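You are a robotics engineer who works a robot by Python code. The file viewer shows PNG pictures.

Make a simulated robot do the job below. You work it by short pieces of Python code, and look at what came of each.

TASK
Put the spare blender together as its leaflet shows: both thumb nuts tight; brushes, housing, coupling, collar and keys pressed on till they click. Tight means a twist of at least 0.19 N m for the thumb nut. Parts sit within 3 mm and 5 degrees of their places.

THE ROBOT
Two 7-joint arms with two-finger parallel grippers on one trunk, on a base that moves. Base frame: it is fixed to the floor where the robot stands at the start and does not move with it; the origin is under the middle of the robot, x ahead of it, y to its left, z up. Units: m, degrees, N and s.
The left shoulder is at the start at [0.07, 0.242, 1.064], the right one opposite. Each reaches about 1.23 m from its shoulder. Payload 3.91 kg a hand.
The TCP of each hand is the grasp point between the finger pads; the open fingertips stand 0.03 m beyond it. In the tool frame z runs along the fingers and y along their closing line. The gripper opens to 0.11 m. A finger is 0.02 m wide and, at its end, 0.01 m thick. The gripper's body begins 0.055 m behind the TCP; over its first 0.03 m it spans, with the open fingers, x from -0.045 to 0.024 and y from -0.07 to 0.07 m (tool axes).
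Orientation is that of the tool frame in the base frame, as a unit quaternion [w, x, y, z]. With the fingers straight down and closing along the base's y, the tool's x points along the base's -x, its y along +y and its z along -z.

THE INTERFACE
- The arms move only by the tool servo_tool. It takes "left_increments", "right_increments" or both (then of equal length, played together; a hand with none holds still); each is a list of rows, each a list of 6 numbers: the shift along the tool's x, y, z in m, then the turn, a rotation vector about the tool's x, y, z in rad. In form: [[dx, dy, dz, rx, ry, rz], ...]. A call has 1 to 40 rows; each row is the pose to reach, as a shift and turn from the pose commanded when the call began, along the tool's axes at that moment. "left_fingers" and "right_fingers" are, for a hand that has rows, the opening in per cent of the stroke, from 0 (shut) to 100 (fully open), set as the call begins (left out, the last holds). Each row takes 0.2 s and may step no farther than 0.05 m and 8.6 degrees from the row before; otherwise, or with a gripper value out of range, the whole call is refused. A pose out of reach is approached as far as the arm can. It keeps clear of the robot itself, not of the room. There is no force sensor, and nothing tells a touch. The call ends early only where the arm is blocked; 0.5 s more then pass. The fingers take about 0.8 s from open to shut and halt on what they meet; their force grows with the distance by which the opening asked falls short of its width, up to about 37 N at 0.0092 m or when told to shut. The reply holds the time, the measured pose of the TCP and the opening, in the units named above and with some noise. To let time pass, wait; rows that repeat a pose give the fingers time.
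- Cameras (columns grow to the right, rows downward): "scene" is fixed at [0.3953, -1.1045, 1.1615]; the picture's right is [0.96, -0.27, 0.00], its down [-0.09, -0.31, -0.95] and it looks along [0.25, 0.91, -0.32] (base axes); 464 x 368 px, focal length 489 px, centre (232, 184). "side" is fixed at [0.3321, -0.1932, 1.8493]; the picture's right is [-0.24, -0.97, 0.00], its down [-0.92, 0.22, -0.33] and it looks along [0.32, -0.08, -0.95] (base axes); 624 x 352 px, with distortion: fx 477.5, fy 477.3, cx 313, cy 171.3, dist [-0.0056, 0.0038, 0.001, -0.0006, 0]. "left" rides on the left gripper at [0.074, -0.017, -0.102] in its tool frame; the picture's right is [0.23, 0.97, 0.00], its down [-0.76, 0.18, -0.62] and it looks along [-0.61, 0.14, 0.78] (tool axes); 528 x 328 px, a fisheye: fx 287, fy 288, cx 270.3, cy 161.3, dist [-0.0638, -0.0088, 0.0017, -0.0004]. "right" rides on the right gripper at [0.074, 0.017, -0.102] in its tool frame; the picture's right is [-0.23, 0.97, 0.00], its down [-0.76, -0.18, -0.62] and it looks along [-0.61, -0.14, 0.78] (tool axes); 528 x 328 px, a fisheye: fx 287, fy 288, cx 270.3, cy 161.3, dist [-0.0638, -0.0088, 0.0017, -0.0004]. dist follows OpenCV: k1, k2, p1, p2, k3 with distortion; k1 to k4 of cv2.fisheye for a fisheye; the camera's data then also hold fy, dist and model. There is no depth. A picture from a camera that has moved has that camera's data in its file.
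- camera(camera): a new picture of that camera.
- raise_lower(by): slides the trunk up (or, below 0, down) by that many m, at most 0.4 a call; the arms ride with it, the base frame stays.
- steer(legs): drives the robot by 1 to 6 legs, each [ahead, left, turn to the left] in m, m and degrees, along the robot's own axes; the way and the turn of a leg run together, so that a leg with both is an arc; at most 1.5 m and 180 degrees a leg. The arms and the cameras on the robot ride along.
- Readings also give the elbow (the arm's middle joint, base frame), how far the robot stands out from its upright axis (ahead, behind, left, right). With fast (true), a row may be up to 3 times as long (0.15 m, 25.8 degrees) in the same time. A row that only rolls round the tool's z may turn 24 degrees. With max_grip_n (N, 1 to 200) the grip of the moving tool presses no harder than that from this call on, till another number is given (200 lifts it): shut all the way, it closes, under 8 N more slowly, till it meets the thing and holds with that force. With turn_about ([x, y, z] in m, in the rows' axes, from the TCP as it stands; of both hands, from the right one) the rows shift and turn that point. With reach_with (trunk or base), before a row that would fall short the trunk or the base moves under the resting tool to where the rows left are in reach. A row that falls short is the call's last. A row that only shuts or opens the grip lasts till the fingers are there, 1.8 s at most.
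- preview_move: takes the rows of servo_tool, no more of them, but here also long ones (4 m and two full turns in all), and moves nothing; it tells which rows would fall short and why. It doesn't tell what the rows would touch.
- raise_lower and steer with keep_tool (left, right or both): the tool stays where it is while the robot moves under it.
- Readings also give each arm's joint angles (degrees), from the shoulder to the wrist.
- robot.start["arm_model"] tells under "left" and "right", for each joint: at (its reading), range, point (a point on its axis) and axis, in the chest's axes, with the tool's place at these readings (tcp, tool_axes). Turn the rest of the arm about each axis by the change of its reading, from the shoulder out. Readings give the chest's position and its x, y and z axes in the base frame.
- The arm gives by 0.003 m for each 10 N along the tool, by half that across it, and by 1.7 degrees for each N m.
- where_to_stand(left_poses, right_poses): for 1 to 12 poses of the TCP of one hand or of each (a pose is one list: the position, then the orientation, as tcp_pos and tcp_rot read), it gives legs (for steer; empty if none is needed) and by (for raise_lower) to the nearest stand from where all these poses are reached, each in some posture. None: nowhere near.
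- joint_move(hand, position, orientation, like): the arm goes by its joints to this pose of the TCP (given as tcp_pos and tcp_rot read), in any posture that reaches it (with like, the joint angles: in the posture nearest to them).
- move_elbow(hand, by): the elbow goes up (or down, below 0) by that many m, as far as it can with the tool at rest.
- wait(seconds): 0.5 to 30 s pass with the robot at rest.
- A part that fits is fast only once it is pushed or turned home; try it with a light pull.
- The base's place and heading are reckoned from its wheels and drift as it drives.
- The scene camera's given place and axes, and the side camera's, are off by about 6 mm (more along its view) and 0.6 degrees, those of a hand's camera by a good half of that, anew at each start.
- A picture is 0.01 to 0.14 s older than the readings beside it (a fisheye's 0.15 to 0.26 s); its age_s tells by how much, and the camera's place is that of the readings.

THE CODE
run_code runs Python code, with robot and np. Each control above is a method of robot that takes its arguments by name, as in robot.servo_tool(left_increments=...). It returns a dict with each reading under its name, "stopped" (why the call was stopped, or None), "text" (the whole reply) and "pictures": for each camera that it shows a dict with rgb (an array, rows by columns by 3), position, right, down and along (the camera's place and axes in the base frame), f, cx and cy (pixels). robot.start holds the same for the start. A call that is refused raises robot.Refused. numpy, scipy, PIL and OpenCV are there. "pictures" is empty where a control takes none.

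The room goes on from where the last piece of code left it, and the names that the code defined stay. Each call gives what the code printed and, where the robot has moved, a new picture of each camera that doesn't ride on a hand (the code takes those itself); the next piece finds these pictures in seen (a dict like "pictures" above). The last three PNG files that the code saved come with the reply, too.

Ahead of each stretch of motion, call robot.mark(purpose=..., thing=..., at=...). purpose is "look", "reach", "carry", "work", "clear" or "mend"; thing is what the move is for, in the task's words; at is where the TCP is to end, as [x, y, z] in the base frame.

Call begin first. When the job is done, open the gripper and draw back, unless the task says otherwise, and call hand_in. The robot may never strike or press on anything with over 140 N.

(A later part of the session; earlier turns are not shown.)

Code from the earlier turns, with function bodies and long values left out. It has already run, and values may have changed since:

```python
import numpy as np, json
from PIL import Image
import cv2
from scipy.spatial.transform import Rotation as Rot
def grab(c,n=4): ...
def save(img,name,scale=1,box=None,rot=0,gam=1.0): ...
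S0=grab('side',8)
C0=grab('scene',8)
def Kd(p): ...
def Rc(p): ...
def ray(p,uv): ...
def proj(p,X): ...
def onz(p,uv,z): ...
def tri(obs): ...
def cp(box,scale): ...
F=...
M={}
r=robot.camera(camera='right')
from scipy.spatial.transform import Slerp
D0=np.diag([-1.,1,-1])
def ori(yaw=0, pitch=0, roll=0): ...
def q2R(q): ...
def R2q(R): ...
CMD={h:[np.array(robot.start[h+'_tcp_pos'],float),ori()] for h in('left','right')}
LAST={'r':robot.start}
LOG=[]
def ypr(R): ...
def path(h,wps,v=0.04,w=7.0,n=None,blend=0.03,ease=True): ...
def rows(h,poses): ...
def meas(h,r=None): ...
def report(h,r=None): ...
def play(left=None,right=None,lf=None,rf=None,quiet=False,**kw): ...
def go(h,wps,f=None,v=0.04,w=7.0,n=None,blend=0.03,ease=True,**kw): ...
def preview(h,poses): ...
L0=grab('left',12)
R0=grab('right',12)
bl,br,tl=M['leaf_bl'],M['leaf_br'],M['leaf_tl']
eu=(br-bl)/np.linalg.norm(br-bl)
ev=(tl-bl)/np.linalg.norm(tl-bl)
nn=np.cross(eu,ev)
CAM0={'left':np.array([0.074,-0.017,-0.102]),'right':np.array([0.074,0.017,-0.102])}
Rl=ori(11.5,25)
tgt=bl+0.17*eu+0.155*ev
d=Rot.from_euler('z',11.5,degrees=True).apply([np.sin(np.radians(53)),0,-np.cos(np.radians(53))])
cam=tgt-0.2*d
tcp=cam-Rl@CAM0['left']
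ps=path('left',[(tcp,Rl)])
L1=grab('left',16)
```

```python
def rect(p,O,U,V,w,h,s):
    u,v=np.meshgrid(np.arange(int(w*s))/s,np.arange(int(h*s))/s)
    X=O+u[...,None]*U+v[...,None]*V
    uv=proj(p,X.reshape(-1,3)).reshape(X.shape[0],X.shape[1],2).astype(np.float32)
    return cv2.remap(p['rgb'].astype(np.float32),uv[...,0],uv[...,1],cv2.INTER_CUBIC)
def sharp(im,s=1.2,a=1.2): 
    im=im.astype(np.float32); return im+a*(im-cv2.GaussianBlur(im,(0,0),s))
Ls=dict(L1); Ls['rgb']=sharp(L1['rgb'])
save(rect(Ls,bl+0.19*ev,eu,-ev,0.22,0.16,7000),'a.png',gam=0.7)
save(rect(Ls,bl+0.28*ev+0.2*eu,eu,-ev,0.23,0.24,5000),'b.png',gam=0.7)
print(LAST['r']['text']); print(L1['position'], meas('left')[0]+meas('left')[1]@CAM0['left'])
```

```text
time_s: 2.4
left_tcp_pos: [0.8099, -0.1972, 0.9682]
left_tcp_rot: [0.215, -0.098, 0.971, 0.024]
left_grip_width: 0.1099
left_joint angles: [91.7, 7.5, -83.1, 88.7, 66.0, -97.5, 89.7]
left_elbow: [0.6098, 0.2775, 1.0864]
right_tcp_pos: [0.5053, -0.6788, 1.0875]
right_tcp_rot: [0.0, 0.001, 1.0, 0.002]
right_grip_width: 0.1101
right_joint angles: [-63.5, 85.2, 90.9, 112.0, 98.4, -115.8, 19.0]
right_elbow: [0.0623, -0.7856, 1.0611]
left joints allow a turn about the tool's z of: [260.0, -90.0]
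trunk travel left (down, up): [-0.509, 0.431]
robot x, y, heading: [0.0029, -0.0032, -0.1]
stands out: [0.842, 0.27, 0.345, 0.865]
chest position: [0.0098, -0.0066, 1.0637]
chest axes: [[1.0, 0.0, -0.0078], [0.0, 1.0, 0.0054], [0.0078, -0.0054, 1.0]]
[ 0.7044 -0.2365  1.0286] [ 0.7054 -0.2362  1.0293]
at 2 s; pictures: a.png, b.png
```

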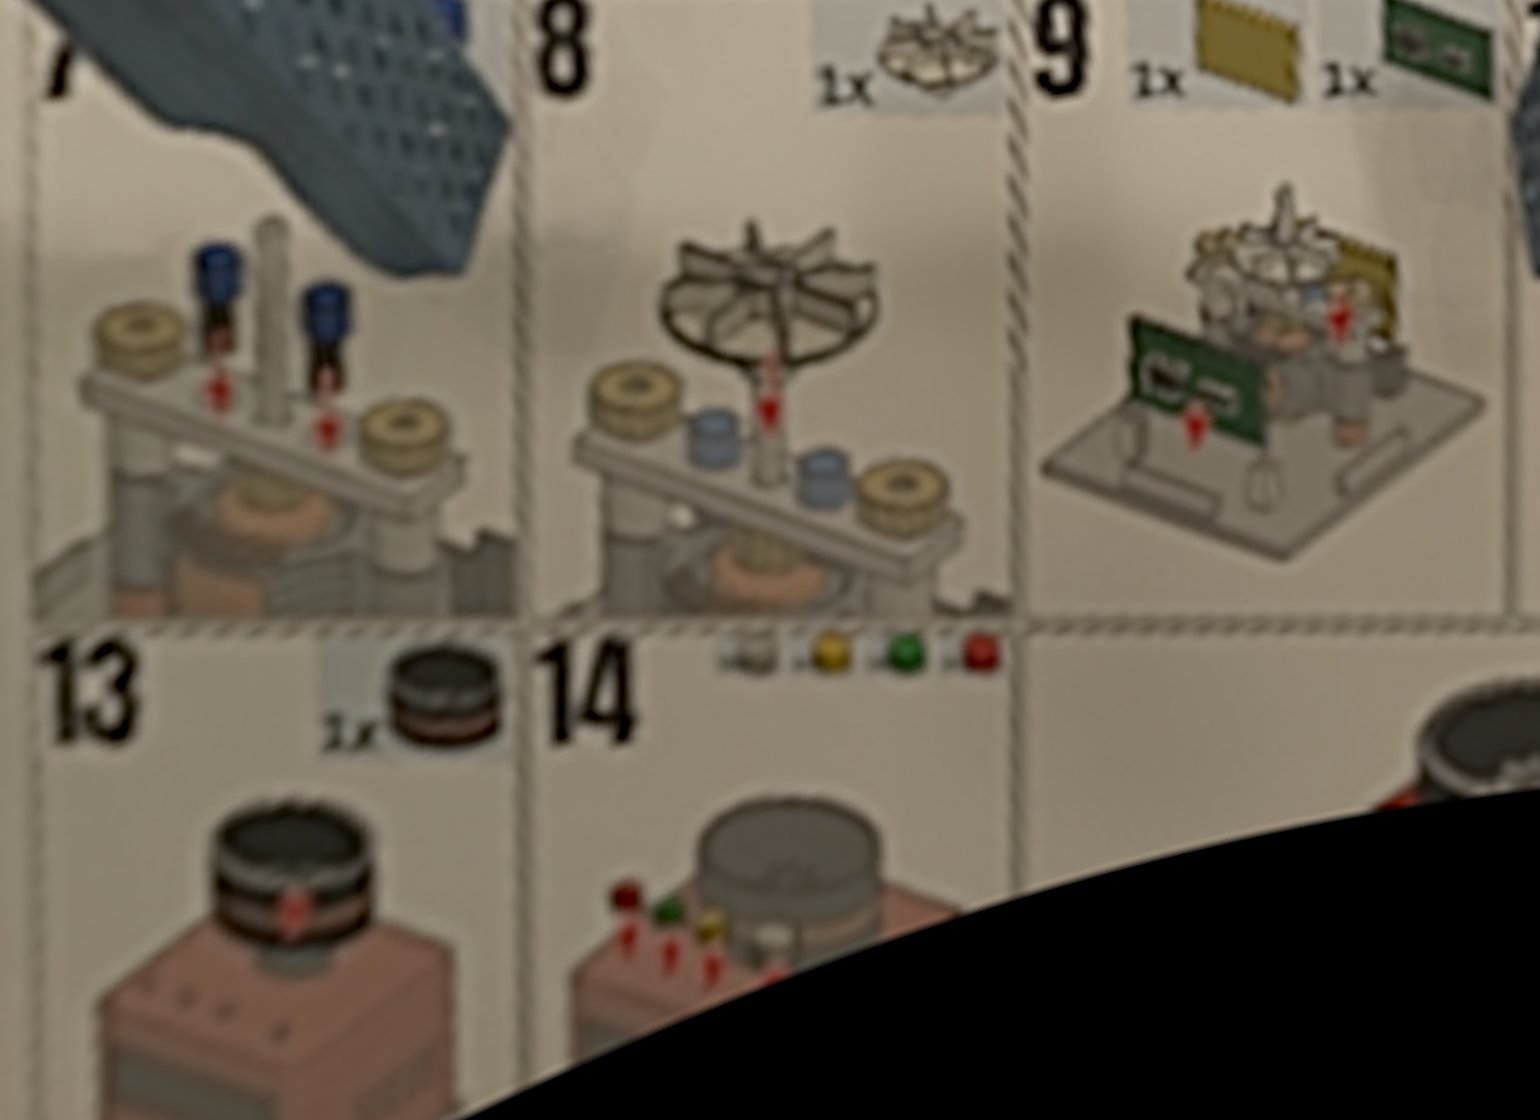

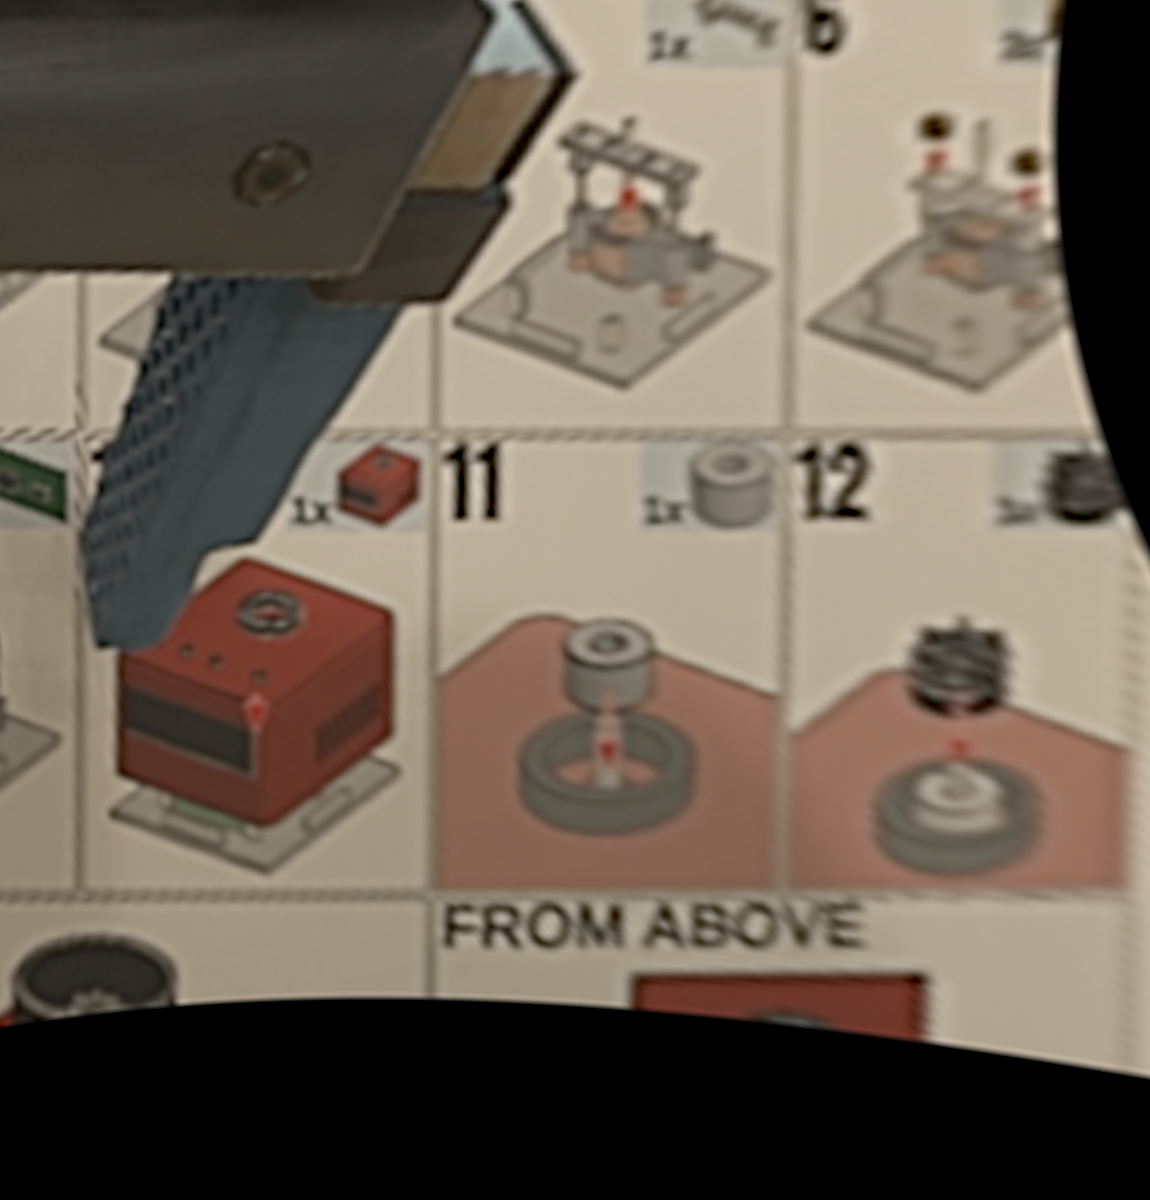

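```python
CMD['left'][0]=meas('left')[0].copy()
TY=11.7
EX=np.array([np.cos(np.radians(TY)),np.sin(np.radians(TY)),0]); EY=np.array([-EX[1],EX[0],0]); EZ=np.array([0,0,1.])
A=np.array([0.626,-0.185,0.86])
dh=np.cos(np.radians(25))*EY-np.sin(np.radians(25))*EX
camL=A+0.33*(np.cos(np.radians(18))*dh+np.sin(np.radians(18))*EZ)
yawL=np.degrees(np.arctan2(-dh[1],-dh[0]))-3
RL=ori(yawL,40); tL=camL-RL@CAM0['left']; print(yawL,tL)
pl=path('left',[((0.70,-0.14,0.985),ori(-12,31)),(tL,RL)],blend=0.08)
tR=np.array([0.594,-0.558,0.90])
pr=path('right',[(tR,ori(TY))],n=len(pl))
preview('left',pl); preview('right',pr)
robot.mark(purpose='reach',thing='spacer',at=list(tR))
play(left=pl,right=pr,rf=0.04)
L2=grab('left',16); R1=grab('right',16)
save(sharp(L2['rgb']),'a.png',3,rot=180,gam=0.8); save(sharp(R1['rgb']),'b.png',3,rot=180,gam=0.8)
print(LAST['r']['text'])
```

```text
-56.3 [ 0.5204 -0.0256  0.9314]
every row is in reach
every row is in reach
left t=6.0 pos [ 0.5183 -0.0257  0.9298] err mm [-2.1 -0.1 -1.6] ypr [-56.62  40.19   0.13] rerr [-0.1  -0.19 -0.23] w 0.1099 q [83.9, 41.6, -81.6, 142.3, 61.3, -67.8, 48.1] 
right t=6.0 pos [ 0.5919 -0.557   0.9029] err mm [-2.1  1.   2.9] ypr [11.59 -0.23  0.02] rerr [-0.02  0.23 -0.11] w 0.04 q [-48.0, 94.5, 49.8, 117.5, 93.4, -90.1, 19.4] 
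time_s: 6.0
left_tcp_pos: [0.5183, -0.0257, 0.9298]
left_tcp_rot: [0.303, 0.445, 0.827, -0.162]
left_grip_width: 0.1099
left_joint angles: [83.9, 41.6, -81.6, 142.3, 61.3, -67.8, 48.1]
left_elbow: [0.4971, 0.5722, 1.0236]
right_tcp_pos: [0.5919, -0.557, 0.9029]
right_tcp_rot: [-0.002, -0.101, 0.995, 0.0]
right_grip_width: 0.04
right_joint angles: [-48.0, 94.5, 49.8, 117.5, 93.4, -90.1, 19.4]
right_elbow: [0.1397, -0.7799, 1.094]
left joints allow a turn about the tool's z of: [300.0, -150.0]
right joints allow a turn about the tool's z of: [150.0, -190.0]
trunk travel left (down, up): [-0.509, 0.431]
robot x, y, heading: [0.0029, -0.0032, -0.1]
stands out: [0.647, 0.27, 0.655, 0.866]
chest position: [0.0073, -0.0027, 1.0627]
chest axes: [[1.0, 0.0001, -0.007], [-0.0001, 1.0, 0.0026], [0.007, -0.0026, 1.0]]
at 6 s; pictures: scene, side, a.png, b.png
```

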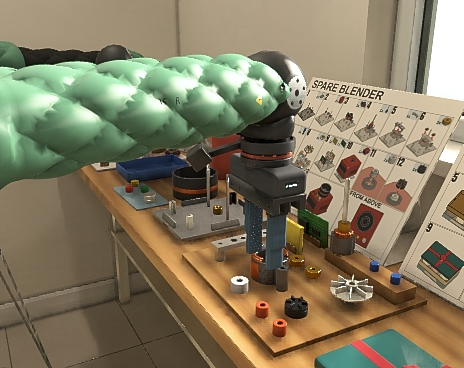

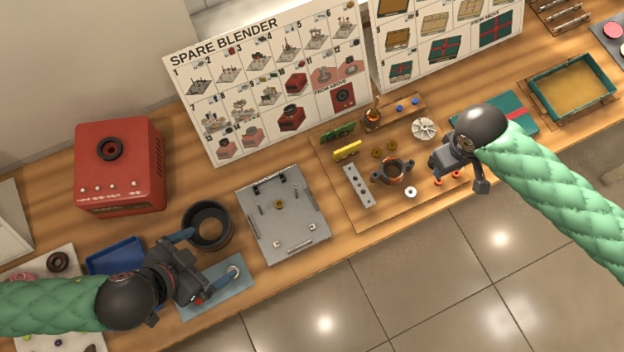

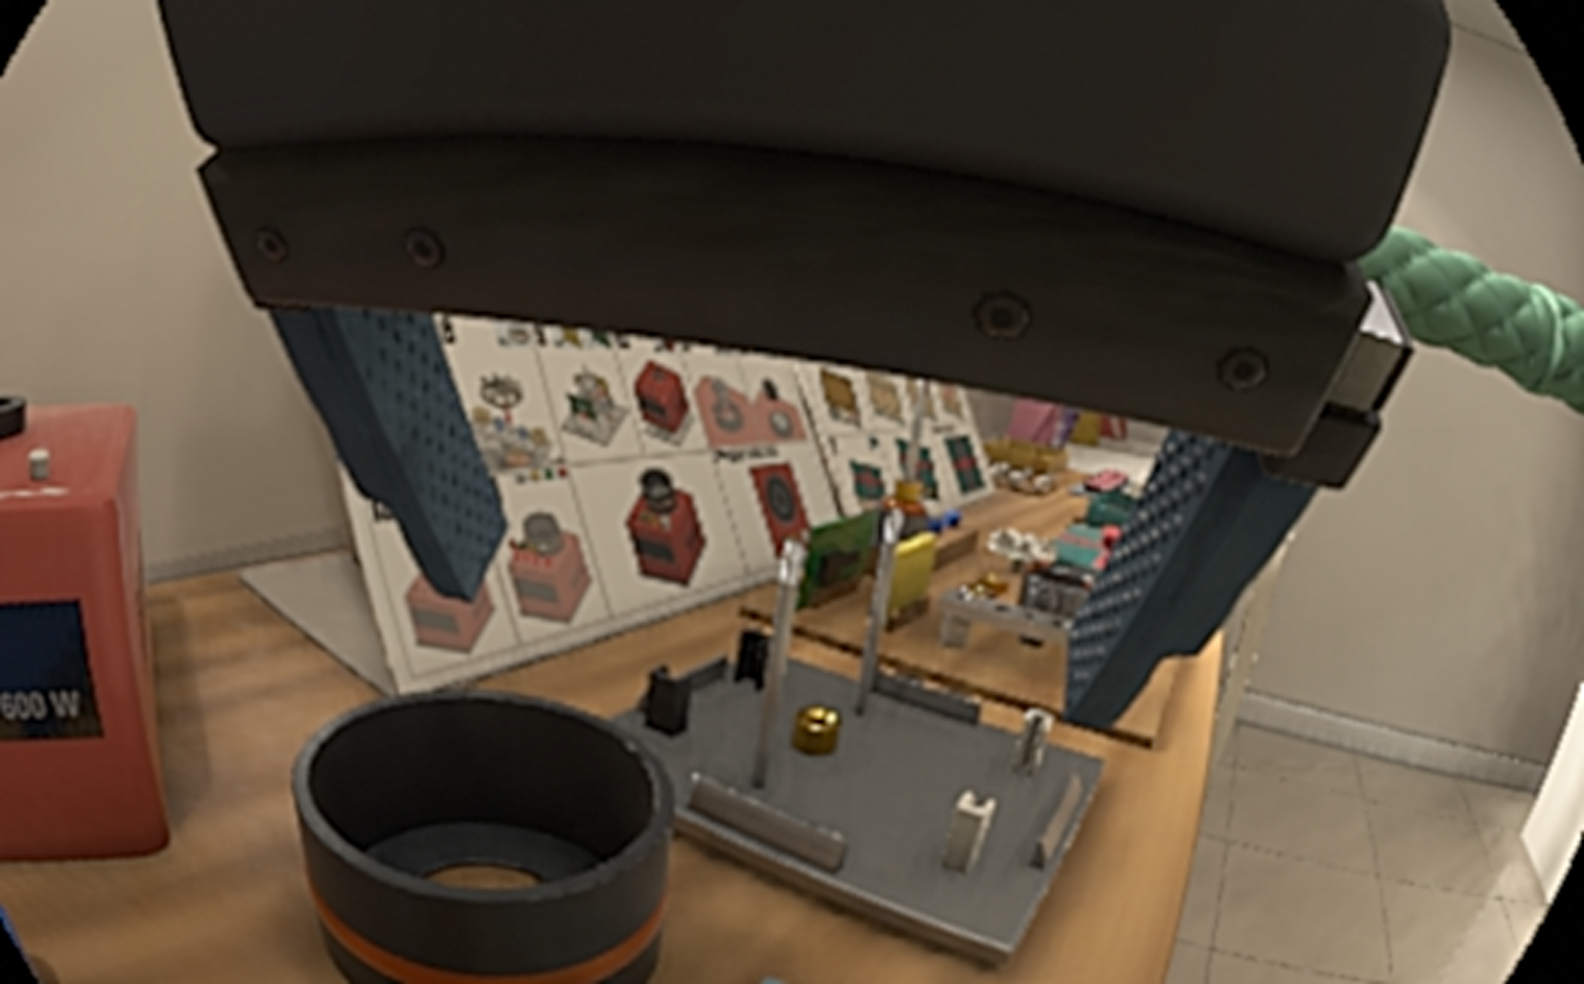

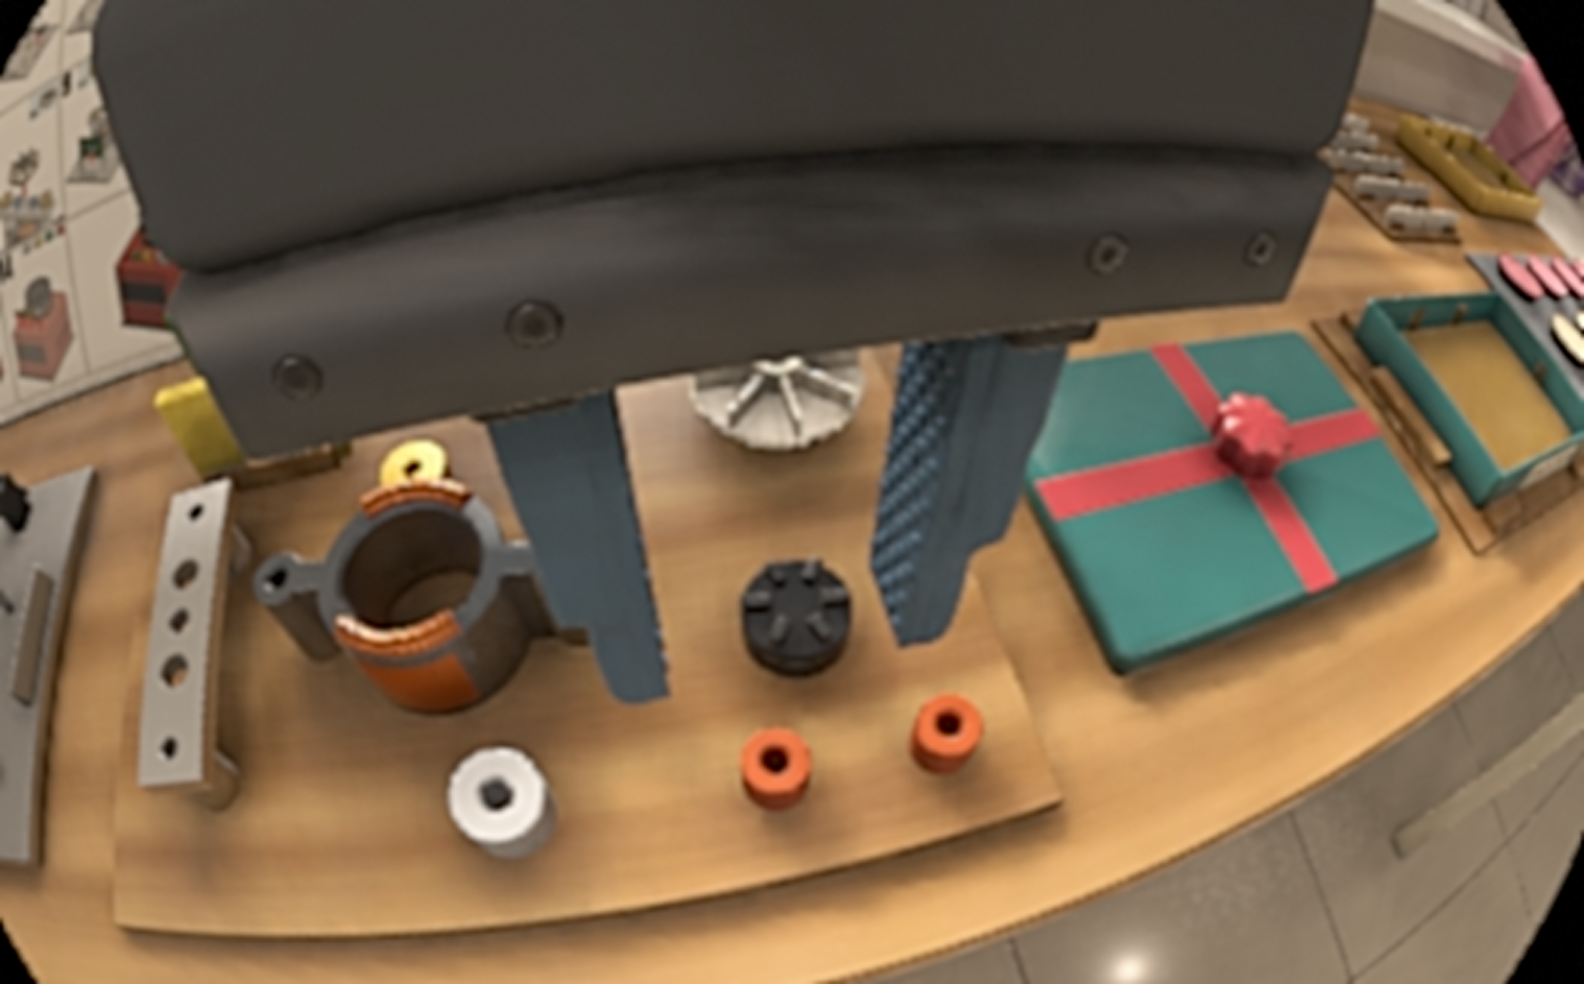

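```python
from scipy.optimize import least_squares
from scipy.ndimage import map_coordinates
V={'S0':S0,'C0':C0,'R0':R0,'R1':R1,'L0':L0,'L1':L1,'L2':L2}
CAL={c:np.zeros(6) for c in('left','right','side','scene')}
def cal(p,C=None):
    if isinstance(p,str): p=V[p]
    d=(C or CAL)[p['cam']]; R=Rc(p); q=dict(p)
    q['position']=p['position']+R@d[:3]; R2=R@Rot.from_rotvec(d[3:]).as_matrix()
    q['right'],q['down'],q['along']=R2.T
    return q
def rc(x,y,s=3): return np.array([527-((x+.5)/s-.5),327-((y+.5)/s-.5)])
u2=cp((0,0),2)
OBS={}
for k,(a,b) in F.items(): OBS[k]={'S0':(a,.4),'C0':(b,.4)}
def add(v,f,s,**kw):
    for k,xy in kw.items(): OBS.setdefault(k,{})[v]=(f(*xy),s)
add('R1',rc,.4,sp1=(775,761),sp2=(948,723),white=(495,793),nut1=(412,467),ear1=(276,579),bh1=(169,747),bh2=(175,670),bh3=(178,620),bh4=(186,573),bh5=(195,512),board_nr=(1059,799),board_nl=(116,921),pl_fr=(93,468))
add('R0',u2,.6,sp2=(672,154),sp1=(727,133),white=(812,114),fan=(737,288),ear1=(895,177),bh1=(921,110),bh2=(926,139),bh3=(929,156),bh4=(931,174),bh5=(934,199),br2=(738,350),br1=(781,334),board_nr=(621,129),board_nl=(935,36),pl_nr=(976,48),pl_fr=(990,218),bush=(1038,146))
add('L2',rc,.5,bush=(817,716),studL_top=(793,543),studR_top=(892,511),studL_bot=(759,783),gw_L=(975,800),gw_R=(1036,714),pl_nl=(1008,948),pl_nr=(1102,762),leaf_bl=(398,693))
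add('L1',rc,.7,leaf_bl=(272,965))
add('L0',u2,.7,leaf_tl=(826,297))
TOOLOBS=[]  # (view, point in tool frame, uv, sigma)
def toolpose(p):
    # tool pose from the nominal camera pose of a picture
    if isinstance(p,str): p=V[p]
    Rm,tm=MOUNT[p['cam']]; R=Rc(p)@Rm.T; return p['position']-R@tm,R
MOUNT={}
for c,vs in(('left',[L0,L2]),('right',[R0,R1])):
    for v,r in zip(vs,[robot.start,LAST['r']]):
        t,R=meas(c,r); print(c,R.T@(v['position']-t),(R.T@Rc(v)).T.ravel())
def BA(verbose=True):
    names=[k for k in OBS if len(OBS[k])>=2]; cams=list(CAL)
    for k in names:
        if k not in M: M[k]=tri([(cal(v),o[0]) for v,o in OBS[k].items()])[0]
    byv={}
    for i,k in enumerate(names):
        for v,(uv,s) in OBS[k].items(): byv.setdefault(v,[]).append((i,uv,s))
    byv={v:(np.array([a[0] for a in l]),np.array([a[1] for a in l]),np.array([a[2] for a in l])) for v,l in byv.items()}
    pri={c:np.r_[[.003]*3,[np.radians(.35)]*3] if c in('left','right') else np.r_[.006,.006,.012,[np.radians(.6)]*3] for c in cams}
    def res(x,det=False):
        C={c:x[6*i:6*i+6] for i,c in enumerate(cams)}; X=x[24:].reshape(-1,3); out=[]; D={}
        for v,(ix,uv,s) in byv.items():
            e=proj(cal(v,C),X[ix])-uv; D[v]=(ix,e); out.append((e/s[:,None]).ravel())
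        for v,pt,uv,s in TOOLOBS:
            t,R=toolpose(v); e=proj(cal(v,C),t+R@pt)-uv; out.append(e/s)
            if det: print('tool',v,pt,np.round(e,2))
        for c in cams: out.append(C[c]/pri[c])
        return D if det else np.concatenate(out)
    x0=np.r_[np.concatenate([CAL[c] for c in cams]),np.array([M[k] for k in names]).ravel()]
    s=least_squares(res,x0,loss='soft_l1',f_scale=1.5,x_scale=1e-3)
    sd=np.sqrt(np.diag(np.linalg.inv(s.jac.T@s.jac)))
    for i,c in enumerate(cams):
        CAL[c]=s.x[6*i:6*i+6]
        if verbose: print(c,np.round(CAL[c][:3]*1e3,2),np.round(np.degrees(CAL[c][3:]),3),'+-',np.round(sd[6*i:6*i+3]*1e3,2),np.round(np.degrees(sd[6*i+3:6*i+6]),3))
    for i,k in enumerate(names): M[k]=s.x[24+3*i:27+3*i]
    if verbose:
        for v,(ix,e) in res(s.x,True).items():
            n=np.linalg.norm(e,axis=1); print(v,len(ix),'rms %.2f'%np.sqrt((n**2).mean()),[(names[i],round(float(a),1)) for i,a in zip(ix,n) if a>0.9])
BA()
for k in M: print(k,M[k])
```

```text
left [ 0.0758 -0.017  -0.1028] [ 0.2277  0.9737  0.0007 -0.761   0.1783 -0.6238 -0.6075  0.1415  0.7816]
left [ 0.0721 -0.0176 -0.101 ] [ 0.2277  0.9737 -0.0009 -0.763   0.1778 -0.6215 -0.605   0.1422  0.7834]
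right [ 0.0745  0.0157 -0.1012] [-0.2257  0.9742  0.0025 -0.7623 -0.1751 -0.6231 -0.6066 -0.1426  0.7821]
right [ 0.0741  0.0161 -0.1021] [-0.2289  0.9735 -0.0009 -0.762  -0.1797 -0.6221 -0.6058 -0.1417  0.7829]
left [-0.33  0.58 -3.08] [0.042 0.049 0.192] +- [1.64 2.02 1.58] [0.274 0.223 0.212]
right [ 1.27 -2.13 -1.26] [-0.517  0.323  0.08 ] +- [1.91 1.97 1.97] [0.168 0.141 0.129]
side [0.38 3.09 5.88] [ 0.045  0.152 -0.184] +- [4.23 4.26 3.42] [0.224 0.22  0.153]
scene [ 2.9  -1.56  7.65] [ 0.716 -0.006  0.239] +- [3.23 3.39 3.39] [0.186 0.16  0.2  ]
S0 44 rms 0.26 []
C0 44 rms 0.23 []
R1 13 rms 0.19 []
R0 17 rms 0.58 [('sp1', 1.3)]
L2 9 rms 0.28 []
L1 1 rms 0.14 []
L0 1 rms 0.19 []
board_nr [ 0.5816 -0.6344  0.7864]
board_nl [ 0.5214 -0.3441  0.7881]
sp1 [ 0.592  -0.5566  0.8042]
sp2 [ 0.6003 -0.6014  0.8035]
white [ 0.5818 -0.4855  0.8047]
coup [ 0.6386 -0.5632  0.802 ]
fan [ 0.7223 -0.5608  0.8183]
nut1 [ 0.6932 -0.4377  0.8028]
nut2 [ 0.7022 -0.4782  0.8023]
br1 [ 0.7836 -0.5174  0.8197]
br2 [ 0.7921 -0.5599  0.8202]
rotortip [ 0.7699 -0.4447  0.9317]
ear1 [ 0.634  -0.4135  0.8241]
ear2 [ 0.6418 -0.5013  0.8251]
bh1 [ 0.5785 -0.384   0.8188]
bh2 [ 0.6036 -0.3776  0.8186]
bh3 [ 0.6206 -0.3732  0.8193]
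bh4 [ 0.6384 -0.3687  0.8188]
bh5 [ 0.6637 -0.3618  0.8186]
pl_nr [ 0.5293 -0.289   0.7916]
pl_nl [ 0.496  -0.1374  0.7933]
pl_fr [ 0.712  -0.248   0.7924]
bush [ 0.6227 -0.1889  0.8077]
studL_top [ 0.6138 -0.1463  0.8887]
studR_top [ 0.6332 -0.2315  0.8884]
studL_bot [ 0.6123 -0.1461  0.7954]
gw_R [ 0.5532 -0.2483  0.8201]
gw_L [ 0.534  -0.1642  0.8205]
gb_R [ 0.6799 -0.2097  0.818 ]
gb_L [ 0.6665 -0.1455  0.8198]
kY [0.4766 0.061  0.8011]
kG [0.4945 0.0115 0.7993]
kR [0.4596 0.0213 0.7998]
kW [ 0.4991 -0.0606  0.8039]
collar [ 0.6085 -0.0276  0.8372]
leaf_bl [ 0.7483 -0.0621  0.7879]
leaf_br [ 0.8318 -0.4708  0.7852]
leaf_tl [ 0.8964 -0.0298  1.0423]
mat_nr [ 0.4667 -0.0978  0.7854]
mat_nl [0.4231 0.0601 0.7887]
yel_l [ 0.7009 -0.3348  0.8375]
yel_r [ 0.7157 -0.4014  0.838 ]
grn_l [ 0.7451 -0.3165  0.8434]
grn_r [ 0.7631 -0.4014  0.842 ]
at 6 s; pictures: none, as the robot has not moved
```

```python
MOUNT['left']=(Rot.from_matrix(np.array([[0.2277,0.9737,0],[-0.762,0.1782,-0.6226],[-0.6062,0.1418,0.7826]]).T).as_matrix(),np.array([0.074,-0.017,-0.102]))
MOUNT['right']=(Rot.from_matrix(np.array([[-0.2277,0.9737,0],[-0.762,-0.1782,-0.6226],[-0.6062,-0.1418,0.7826]]).T).as_matrix(),np.array([0.074,0.017,-0.102]))
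CMD['right'][0]=meas('right')[0].copy()
def snap(name,h,n=12):
    p=grab(h,n); p['cmd']=(CMD[h][0].copy(),CMD[h][1].copy()) if h in CMD else None
    if h in CMD: p['meas']=meas(h); p['w']=LAST['r'][h+'_grip_width']
    V[name]=p
    if h in CMD:
        t,R=toolpose(p); print(name,'cam-tcp',t,ypr(R).round(2),'read',p['meas'][0],ypr(p['meas'][1]).round(2))
    return p
R1['meas']=meas('right'); R1['cmd']=(CMD['right'][0].copy(),CMD['right'][1].copy()); R1['w']=0.04
for k in['L0','L1','L2','R0','R1']:
    t,R=toolpose(k); print(k,t,ypr(R).round(2))
go('right',[((0.592,-0.5566,0.85),ori(TY))],v=0.025)
snap('R2','right'); snap('L3','left')
print(LAST['r']['text'])
save(sharp(V['R2']['rgb']),'b.png',3,rot=180,gam=0.8)
```

```text
L0 [ 0.8788 -0.1536  1.1085] [-0.   -0.02  0.1 ]
L1 [ 0.809  -0.1977  0.9675] [11.4  25.03  0.23]
L2 [ 0.5189 -0.0277  0.9301] [-56.62  40.1    0.16]
R0 [ 0.5048 -0.6804  1.0868] [ 0.    0.01 -0.03]
R1 [ 0.5919 -0.5579  0.903 ] [11.52 -0.25  0.08]
right t=7.3 pos [ 0.5929 -0.5566  0.8495] err mm [ 0.9  0.  -0.5] ypr [11.59 -0.34  0.03] rerr [-0.04  0.34 -0.11] w 0.04 q [-48.3, 94.9, 43.7, 117.5, 90.6, -84.3, 19.5] 
R2 cam-tcp [ 0.5927 -0.5578  0.849 ] [11.58 -0.25  0.12] read [ 0.5929 -0.5566  0.8495] [11.59 -0.34  0.03]
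L3 cam-tcp [ 0.5189 -0.0278  0.93  ] [-56.62  40.09   0.16] read [ 0.5183 -0.0258  0.9298] [-56.62  40.19   0.13]
time_s: 7.3
left_tcp_pos: [0.5183, -0.0258, 0.9298]
left_tcp_rot: [0.303, 0.445, 0.827, -0.162]
left_grip_width: 0.1099
left_joint angles: [83.7, 41.6, -81.7, 142.3, 61.0, -67.8, 48.1]
left_elbow: [0.4975, 0.5753, 1.0273]
right_tcp_pos: [0.5929, -0.5566, 0.8495]
right_tcp_rot: [-0.003, -0.101, 0.995, 0.0]
right_grip_width: 0.04
right_joint angles: [-48.3, 94.9, 43.7, 117.5, 90.6, -84.3, 19.5]
right_elbow: [0.1437, -0.7778, 1.0959]
right joints allow a turn about the tool's z of: [150.0, -190.0]
trunk travel left (down, up): [-0.509, 0.431]
robot x, y, heading: [0.0029, -0.0032, -0.1]
stands out: [0.65, 0.27, 0.655, 0.867]
chest position: [0.0077, -0.0028, 1.0651]
chest axes: [[1.0, 0.0, -0.0071], [0.0001, 1.0, 0.0026], [0.0071, -0.0026, 1.0]]
at 7 s; pictures: scene, side, b.png
```

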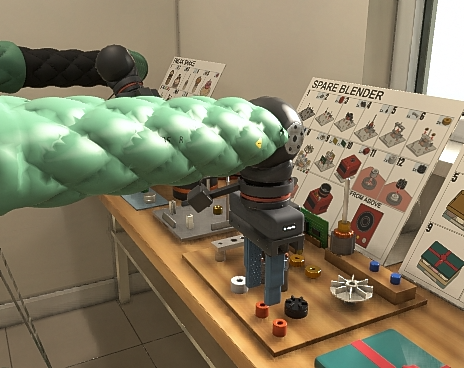

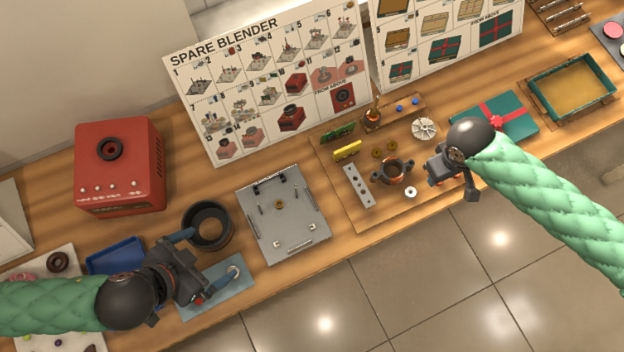

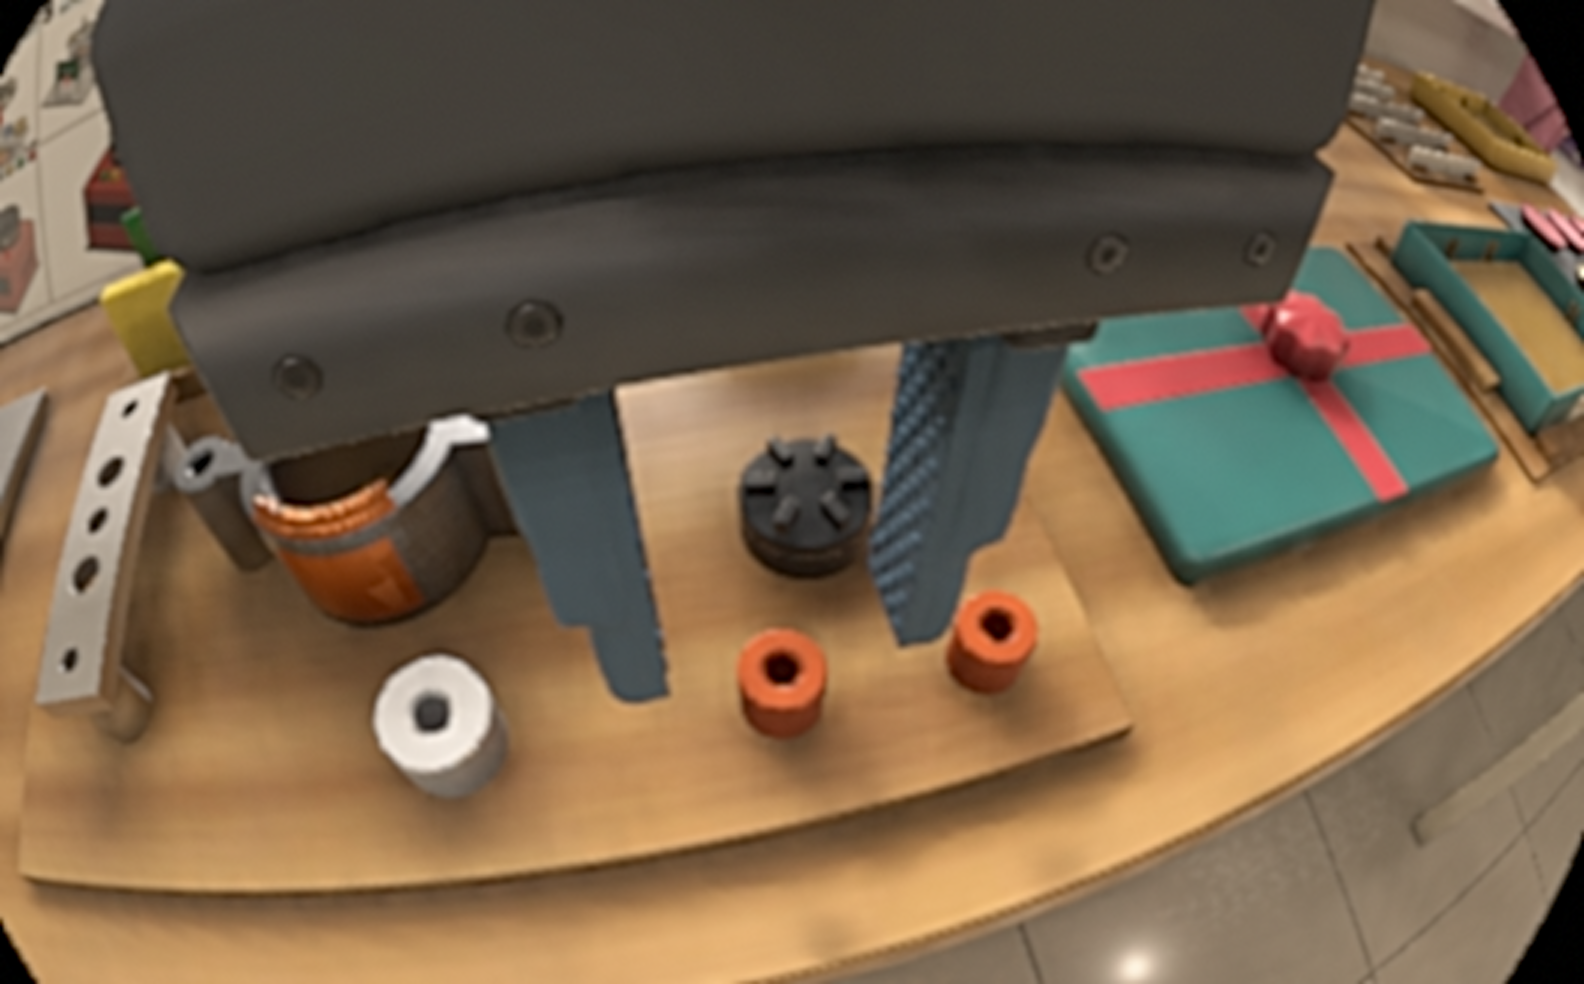

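```python
def tproj(v,pt):
    t,R=toolpose(v); return proj(cal(v),t+np.asarray(pt)@R.T)
def zoom(v,c,half=20,s=10,marks=(),curves=(),gam=0.8,sh=True,grid=True):
    """upright zoomed patch about pixel c; ticks give original pixel coordinates"""
    p=V[v] if isinstance(v,str) else v; flip=p['cam'] in('left','right')
    hx,hy=(half,half) if np.isscalar(half) else half
    img=sharp(p['rgb'],a=0.8) if sh else p['rgb'].astype(np.float32)
    sg=-1 if flip else 1; c=np.round(c)
    xs=c[0]+sg*((np.arange(int(2*hx*s))-hx*s)/s); ys=c[1]+sg*((np.arange(int(2*hy*s))-hy*s)/s)
    X,Y=np.meshgrid(xs,ys); o=cv2.remap(img,X.astype(np.float32),Y.astype(np.float32),cv2.INTER_CUBIC)
    o=(255*(np.clip(o,0,255)/255)**gam).astype(np.uint8).copy()
    f=lambda uv:(np.atleast_2d(uv)-c)*sg*s+[hx*s,hy*s]
    for cu in curves:
        for q in f(cu): cv2.circle(o,(int(round(q[0])),int(round(q[1]))),1,(0,255,0),-1)
    for m in marks:
        for q in f(m): cv2.drawMarker(o,(int(round(q[0])),int(round(q[1]))),(0,255,255),cv2.MARKER_CROSS,11,1)
    if grid:
        st=10 if s>=4 else 50
        for u in range(int((c[0]-hx)//st+1)*st,int(c[0]+hx),st):
            x=int(f([u,c[1]])[0,0]); cv2.line(o,(x,0),(x,8),(255,255,0),1); cv2.putText(o,str(u),(x-12,20),0,0.38,(255,255,0),1)
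        for w in range(int((c[1]-hy)//st+1)*st,int(c[1]+hy),st):
            y=int(f([c[0],w])[0,1]); cv2.line(o,(0,y),(8,y),(255,255,0),1); cv2.putText(o,str(w),(10,y+4),0,0.38,(255,255,0),1)
    if isinstance(v,str): cv2.putText(o,v,(o.shape[1]-50,o.shape[0]-8),0,0.5,(255,255,255),1)
    return o
def tile(ims,name,cols=3):
    H=max(i.shape[0] for i in ims);W=max(i.shape[1] for i in ims); rws=(len(ims)+cols-1)//cols
    o=np.zeros((rws*(H+4),cols*(W+4),3),np.uint8)
    for k,i in enumerate(ims): o[(k//cols)*(H+4):(k//cols)*(H+4)+i.shape[0],(k%cols)*(W+4):(k%cols)*(W+4)+i.shape[1]]=i
    Image.fromarray(o).save(name)
ims=[]
for v,w in(('R2',0.04),('R0',0.11),('L1',0.11)):
    for sy in(1,-1):
        pts=np.array([[0.01,sy*w/2,0.03],[-0.01,sy*w/2,0.03],[0.01,sy*(w/2+0.01),0.03]])
        uv=tproj(v,pts); print(v,sy,uv.round(1).tolist()); ims.append(zoom(v,uv.mean(0),25,10,marks=[uv]))
tile(ims,'a.png',2)
```

```text
R2 1 [[300.4, 96.1], [306.7, 128.2], [319.5, 92.6]]
R2 -1 [[225.6, 111.9], [236.4, 141.9], [208.2, 116.0]]
R0 1 [[365.7, 85.1], [367.7, 117.4], [383.0, 82.7]]
R0 -1 [[168.3, 126.3], [181.6, 153.6], [154.0, 130.2]]
L1 1 [[367.6, 124.1], [354.8, 151.4], [381.9, 127.9]]
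L1 -1 [[172.6, 84.3], [170.7, 116.3], [155.6, 81.9]]
at 7 s; pictures: a.png
```

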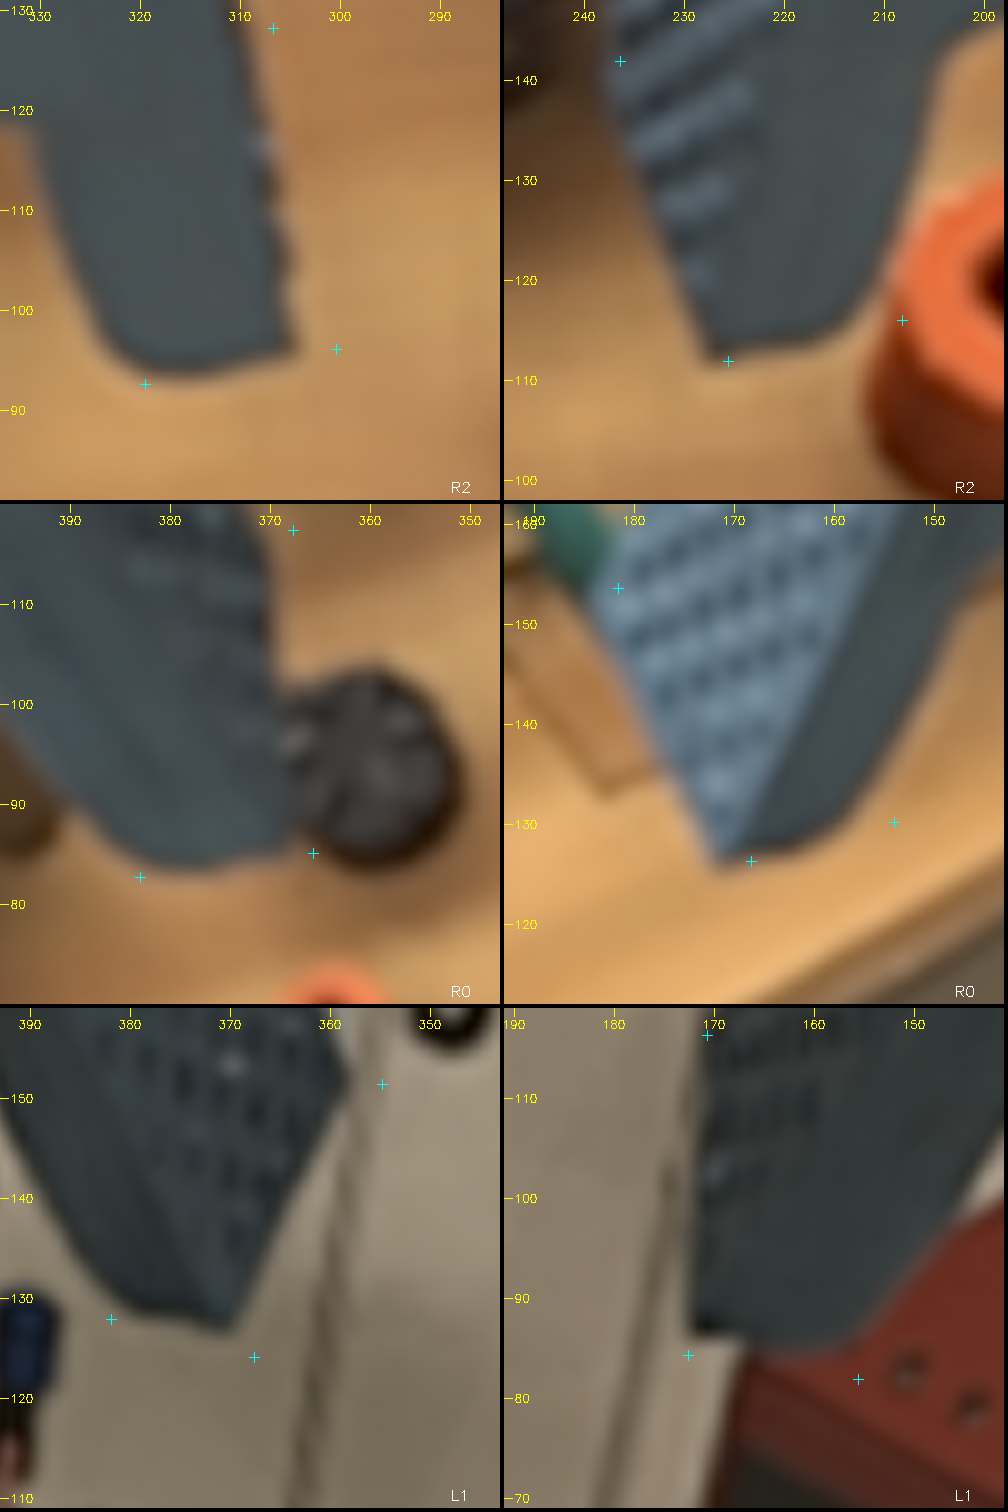

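```python
def samp(img,uv):
    uv=np.asarray(uv); sh=uv.shape[:-1]; u=uv.reshape(-1,2)
    return np.stack([map_coordinates(img[...,k],[u[:,1],u[:,0]],order=3,mode='nearest',prefilter=False) for k in range(3)],-1).reshape(sh+(3,))
def edges(p,uv,nrm,rng=2.5,wc=None):
    t=np.arange(-rng-.5,rng+.51,0.125)
    pr=samp(p['rgb'],uv[:,None,:]+t[None,:,None]*nrm[:,None,:])
    g=(pr[:,8:]-pr[:,:-8]); tt=t[4:-4]
    g=np.linalg.norm(g,axis=2) if wc is None else np.maximum(g@np.asarray(wc,float),0)
    sc=g*np.exp(-0.5*(tt/(rng*1.0))**2); j=sc.argmax(1)
    off=np.zeros(len(uv));st=np.zeros(len(uv))
    for i,k in enumerate(j):
        while 0<k<len(tt)-1 and max(g[i,k-1],g[i,k+1])>g[i,k]: k+=1 if g[i,k+1]>g[i,k-1] else -1
        if 0<k<len(tt)-1:
            a,b,c=g[i,k-1:k+2]; off[i]=tt[k]+0.125*0.5*(a-c)/min(a-2*b+c,-1e-9); st[i]=b
    return off,st
def circ(c,r,a0=0,a1=360,n=None):
    n=n or max(6,int(abs(a1-a0)/10)); a=np.radians(np.linspace(a0,a1,n,endpoint=abs(a1-a0)<359))
    return np.asarray(c)+r*np.c_[np.cos(a),np.sin(a),0*a], np.c_[-np.sin(a),np.cos(a),0*a]
def seg(a,b,n=10):
    a=np.asarray(a,float);b=np.asarray(b,float); t=np.linspace(0,1,n)[:,None]
    return a+t*(b-a), np.repeat([(b-a)/np.linalg.norm(b-a)],n,0)
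def cat(*cs): return np.vstack([c[0] for c in cs]),np.vstack([c[1] for c in cs])
def cylsil(p,c,r,h,parts='tsbn',r2=None):
    """c top centre. t: far top arc, n: near top arc, s: sides, b: near bottom arc"""
    d=p['position']-c; az=np.degrees(np.arctan2(d[1],d[0])); al=np.degrees(np.arccos(min(r/np.hypot(d[0],d[1]),0.95)))
    cs=[]; c=np.asarray(c); r2=r2 or r
    if 't' in parts: cs.append(circ(c,r,az+90,az+270,20))
    if 'n' in parts: cs.append(circ(c,r,az-70,az+70,12))
    if 'b' in parts: cs.append(circ(c-h*EZ,r2,az-70,az+70,14))
    for key,sg in(('l',-1),('r',1)):
        if 's' in parts or key in parts:
            a=np.radians(az+sg*al); e=np.array([np.cos(a),np.sin(a),0]); cs.append(seg(c+r*e-0.1*h*EZ,c+r2*e-0.9*h*EZ,8))
    return cat(*cs)
def fit(views,model,x0,sig,rng=(3,2,1.5,1.2),minst=6,mask=None,show=None,half=25,s=8,pr=True,fs=0.3):
    """model(x,p,name)->(points,tangents); sig: prior sd, 0 = fixed"""
    x0=np.array(x0,float); sig=np.array(sig,float); fr=sig>0; x=x0.copy()
    ps={v:cal(v) for v in views}
    for rg in rng:
        dat={}
        for v,p in ps.items():
            X,T=model(x,p,v); uv=proj(p,X); tg=proj(p,X+1e-4*T)-uv; tg/=np.linalg.norm(tg,axis=1)[:,None]+1e-12
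            nr=np.c_[-tg[:,1],tg[:,0]]; off,st=edges(p,uv,nr,rg)
            H,W=p['rgb'].shape[:2]
            ok=(st>minst)&(uv[:,0]>2)&(uv[:,0]<W-3)&(uv[:,1]>2)&(uv[:,1]<H-3)
            if mask is not None: ok&=mask(v,uv)
            dat[v]=(uv+off[:,None]*nr,nr,ok,np.sqrt(np.minimum(st,30)/30))
        def res(z,det=False):
            y=x.copy(); y[fr]=z; o=[]
            for v,p in ps.items():
                e,nr,ok,w=dat[v]; uv=proj(p,model(y,p,v)[0]); o.append((((uv-e)*nr).sum(1)*w)[ok]/fs)
            if det: return o
            return np.concatenate(o+[(z-x0[fr])/sig[fr]])
        so=least_squares(res,x[fr],loss='cauchy',f_scale=1.5,x_scale=sig[fr]); x[fr]=so.x
    rr=res(so.x,True)
    if pr: print('fit',x.round(5).tolist(),[(v,len(r),round(float(np.median(abs(r))*fs),2) if len(r) else None) for v,r in zip(views,rr)])
    if show is not None:
        for v,p in ps.items():
            uv=proj(p,model(x,p,v)[0]); show.append(zoom(v,(uv.max(0)+uv.min(0))/2,half,s,curves=[uv[dat[v][2]]]))
    return x
add('R2',rc,.4,sp1=(783,668),sp2=(997,624),white=(432,712),ear1=(200,463),bh1=(70,659),bh2=(86,574),bh3=(98,520),bh4=(111,470),bh5=(130,408),board_nr=(1131,727),board_nl=(22,872),pl_fr=(46,391))
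BA()
ims=[]
for k,r,h in(('sp1',.0085,.018),('sp2',.0085,.018),('white',.012,.018)):
    for v in('R0','R1','R2','C0'):
        x=fit([v],lambda x,p,n:cylsil(p,x[:3],x[3],x[4]),np.r_[M[k],r,h],[.003,.003,0,.002,.003],show=ims,half=22,s=7)
tile(ims,'a.png',4)
```

```text
left [-0.75  0.98 -6.38] [ 0.273 -0.206  0.269] +- [1.7  2.22 1.86] [0.311 0.238 0.22 ]
right [ 0.75 -3.76 -9.1 ] [-0.422 -0.381  0.072] +- [1.85 2.2  2.44] [0.131 0.143 0.128]
side [-5.82  4.49 -2.38] [-0.02   0.567  0.008] +- [4.81 4.47 4.02] [0.232 0.247 0.157]
scene [-3.35 -2.44 -0.34] [0.605 0.218 0.35 ] +- [3.57 3.79 3.6 ] [0.188 0.173 0.197]
S0 44 rms 0.28 []
C0 44 rms 0.28 []
R1 13 rms 1.15 [('board_nl', 1.8), ('white', 1.1), ('ear1', 1.6), ('bh1', 1.4), ('bh2', 1.0), ('bh3', 1.6), ('bh4', 1.1), ('bh5', 1.3)]
R0 17 rms 0.78 [('board_nr', 1.2), ('sp1', 1.6), ('pl_nr', 1.1), ('bush', 1.5)]
R2 12 rms 0.75 [('white', 1.5), ('pl_fr', 0.9)]
L2 9 rms 0.29 []
L1 1 rms 0.15 []
L0 1 rms 0.35 []
fit [0.58471, -0.56129, 0.8044, 0.00618, 0.0139] [('R0', 52, 0.26)]
fit [0.58787, -0.55969, 0.8044, 0.00899, 0.01614] [('R1', 58, 0.19)]
fit [0.58731, -0.56043, 0.8044, 0.00896, 0.01566] [('R2', 62, 0.24)]
fit [0.58712, -0.55974, 0.8044, 0.00864, 0.01554] [('C0', 62, 0.11)]
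fit [0.59644, -0.6048, 0.80417, 0.00955, 0.0151] [('R0', 49, 0.1)]
fit [0.59529, -0.60549, 0.80417, 0.00869, 0.01469] [('R1', 58, 0.19)]
fit [0.5948, -0.60609, 0.80417, 0.00863, 0.01548] [('R2', 51, 0.08)]
fit [0.5949, -0.6052, 0.80417, 0.00872, 0.01537] [('C0', 62, 0.12)]
fit [0.57745, -0.48752, 0.80363, 0.01321, 0.01661] [('R0', 56, 0.09)]
fit [0.57741, -0.48666, 0.80363, 0.01318, 0.01569] [('R1', 58, 0.1)]
fit [0.57706, -0.48821, 0.80363, 0.01307, 0.01572] [('R2', 57, 0.15)]
fit [0.57742, -0.48657, 0.80363, 0.01301, 0.01545] [('C0', 61, 0.1)]
at 7 s; pictures: a.png
```

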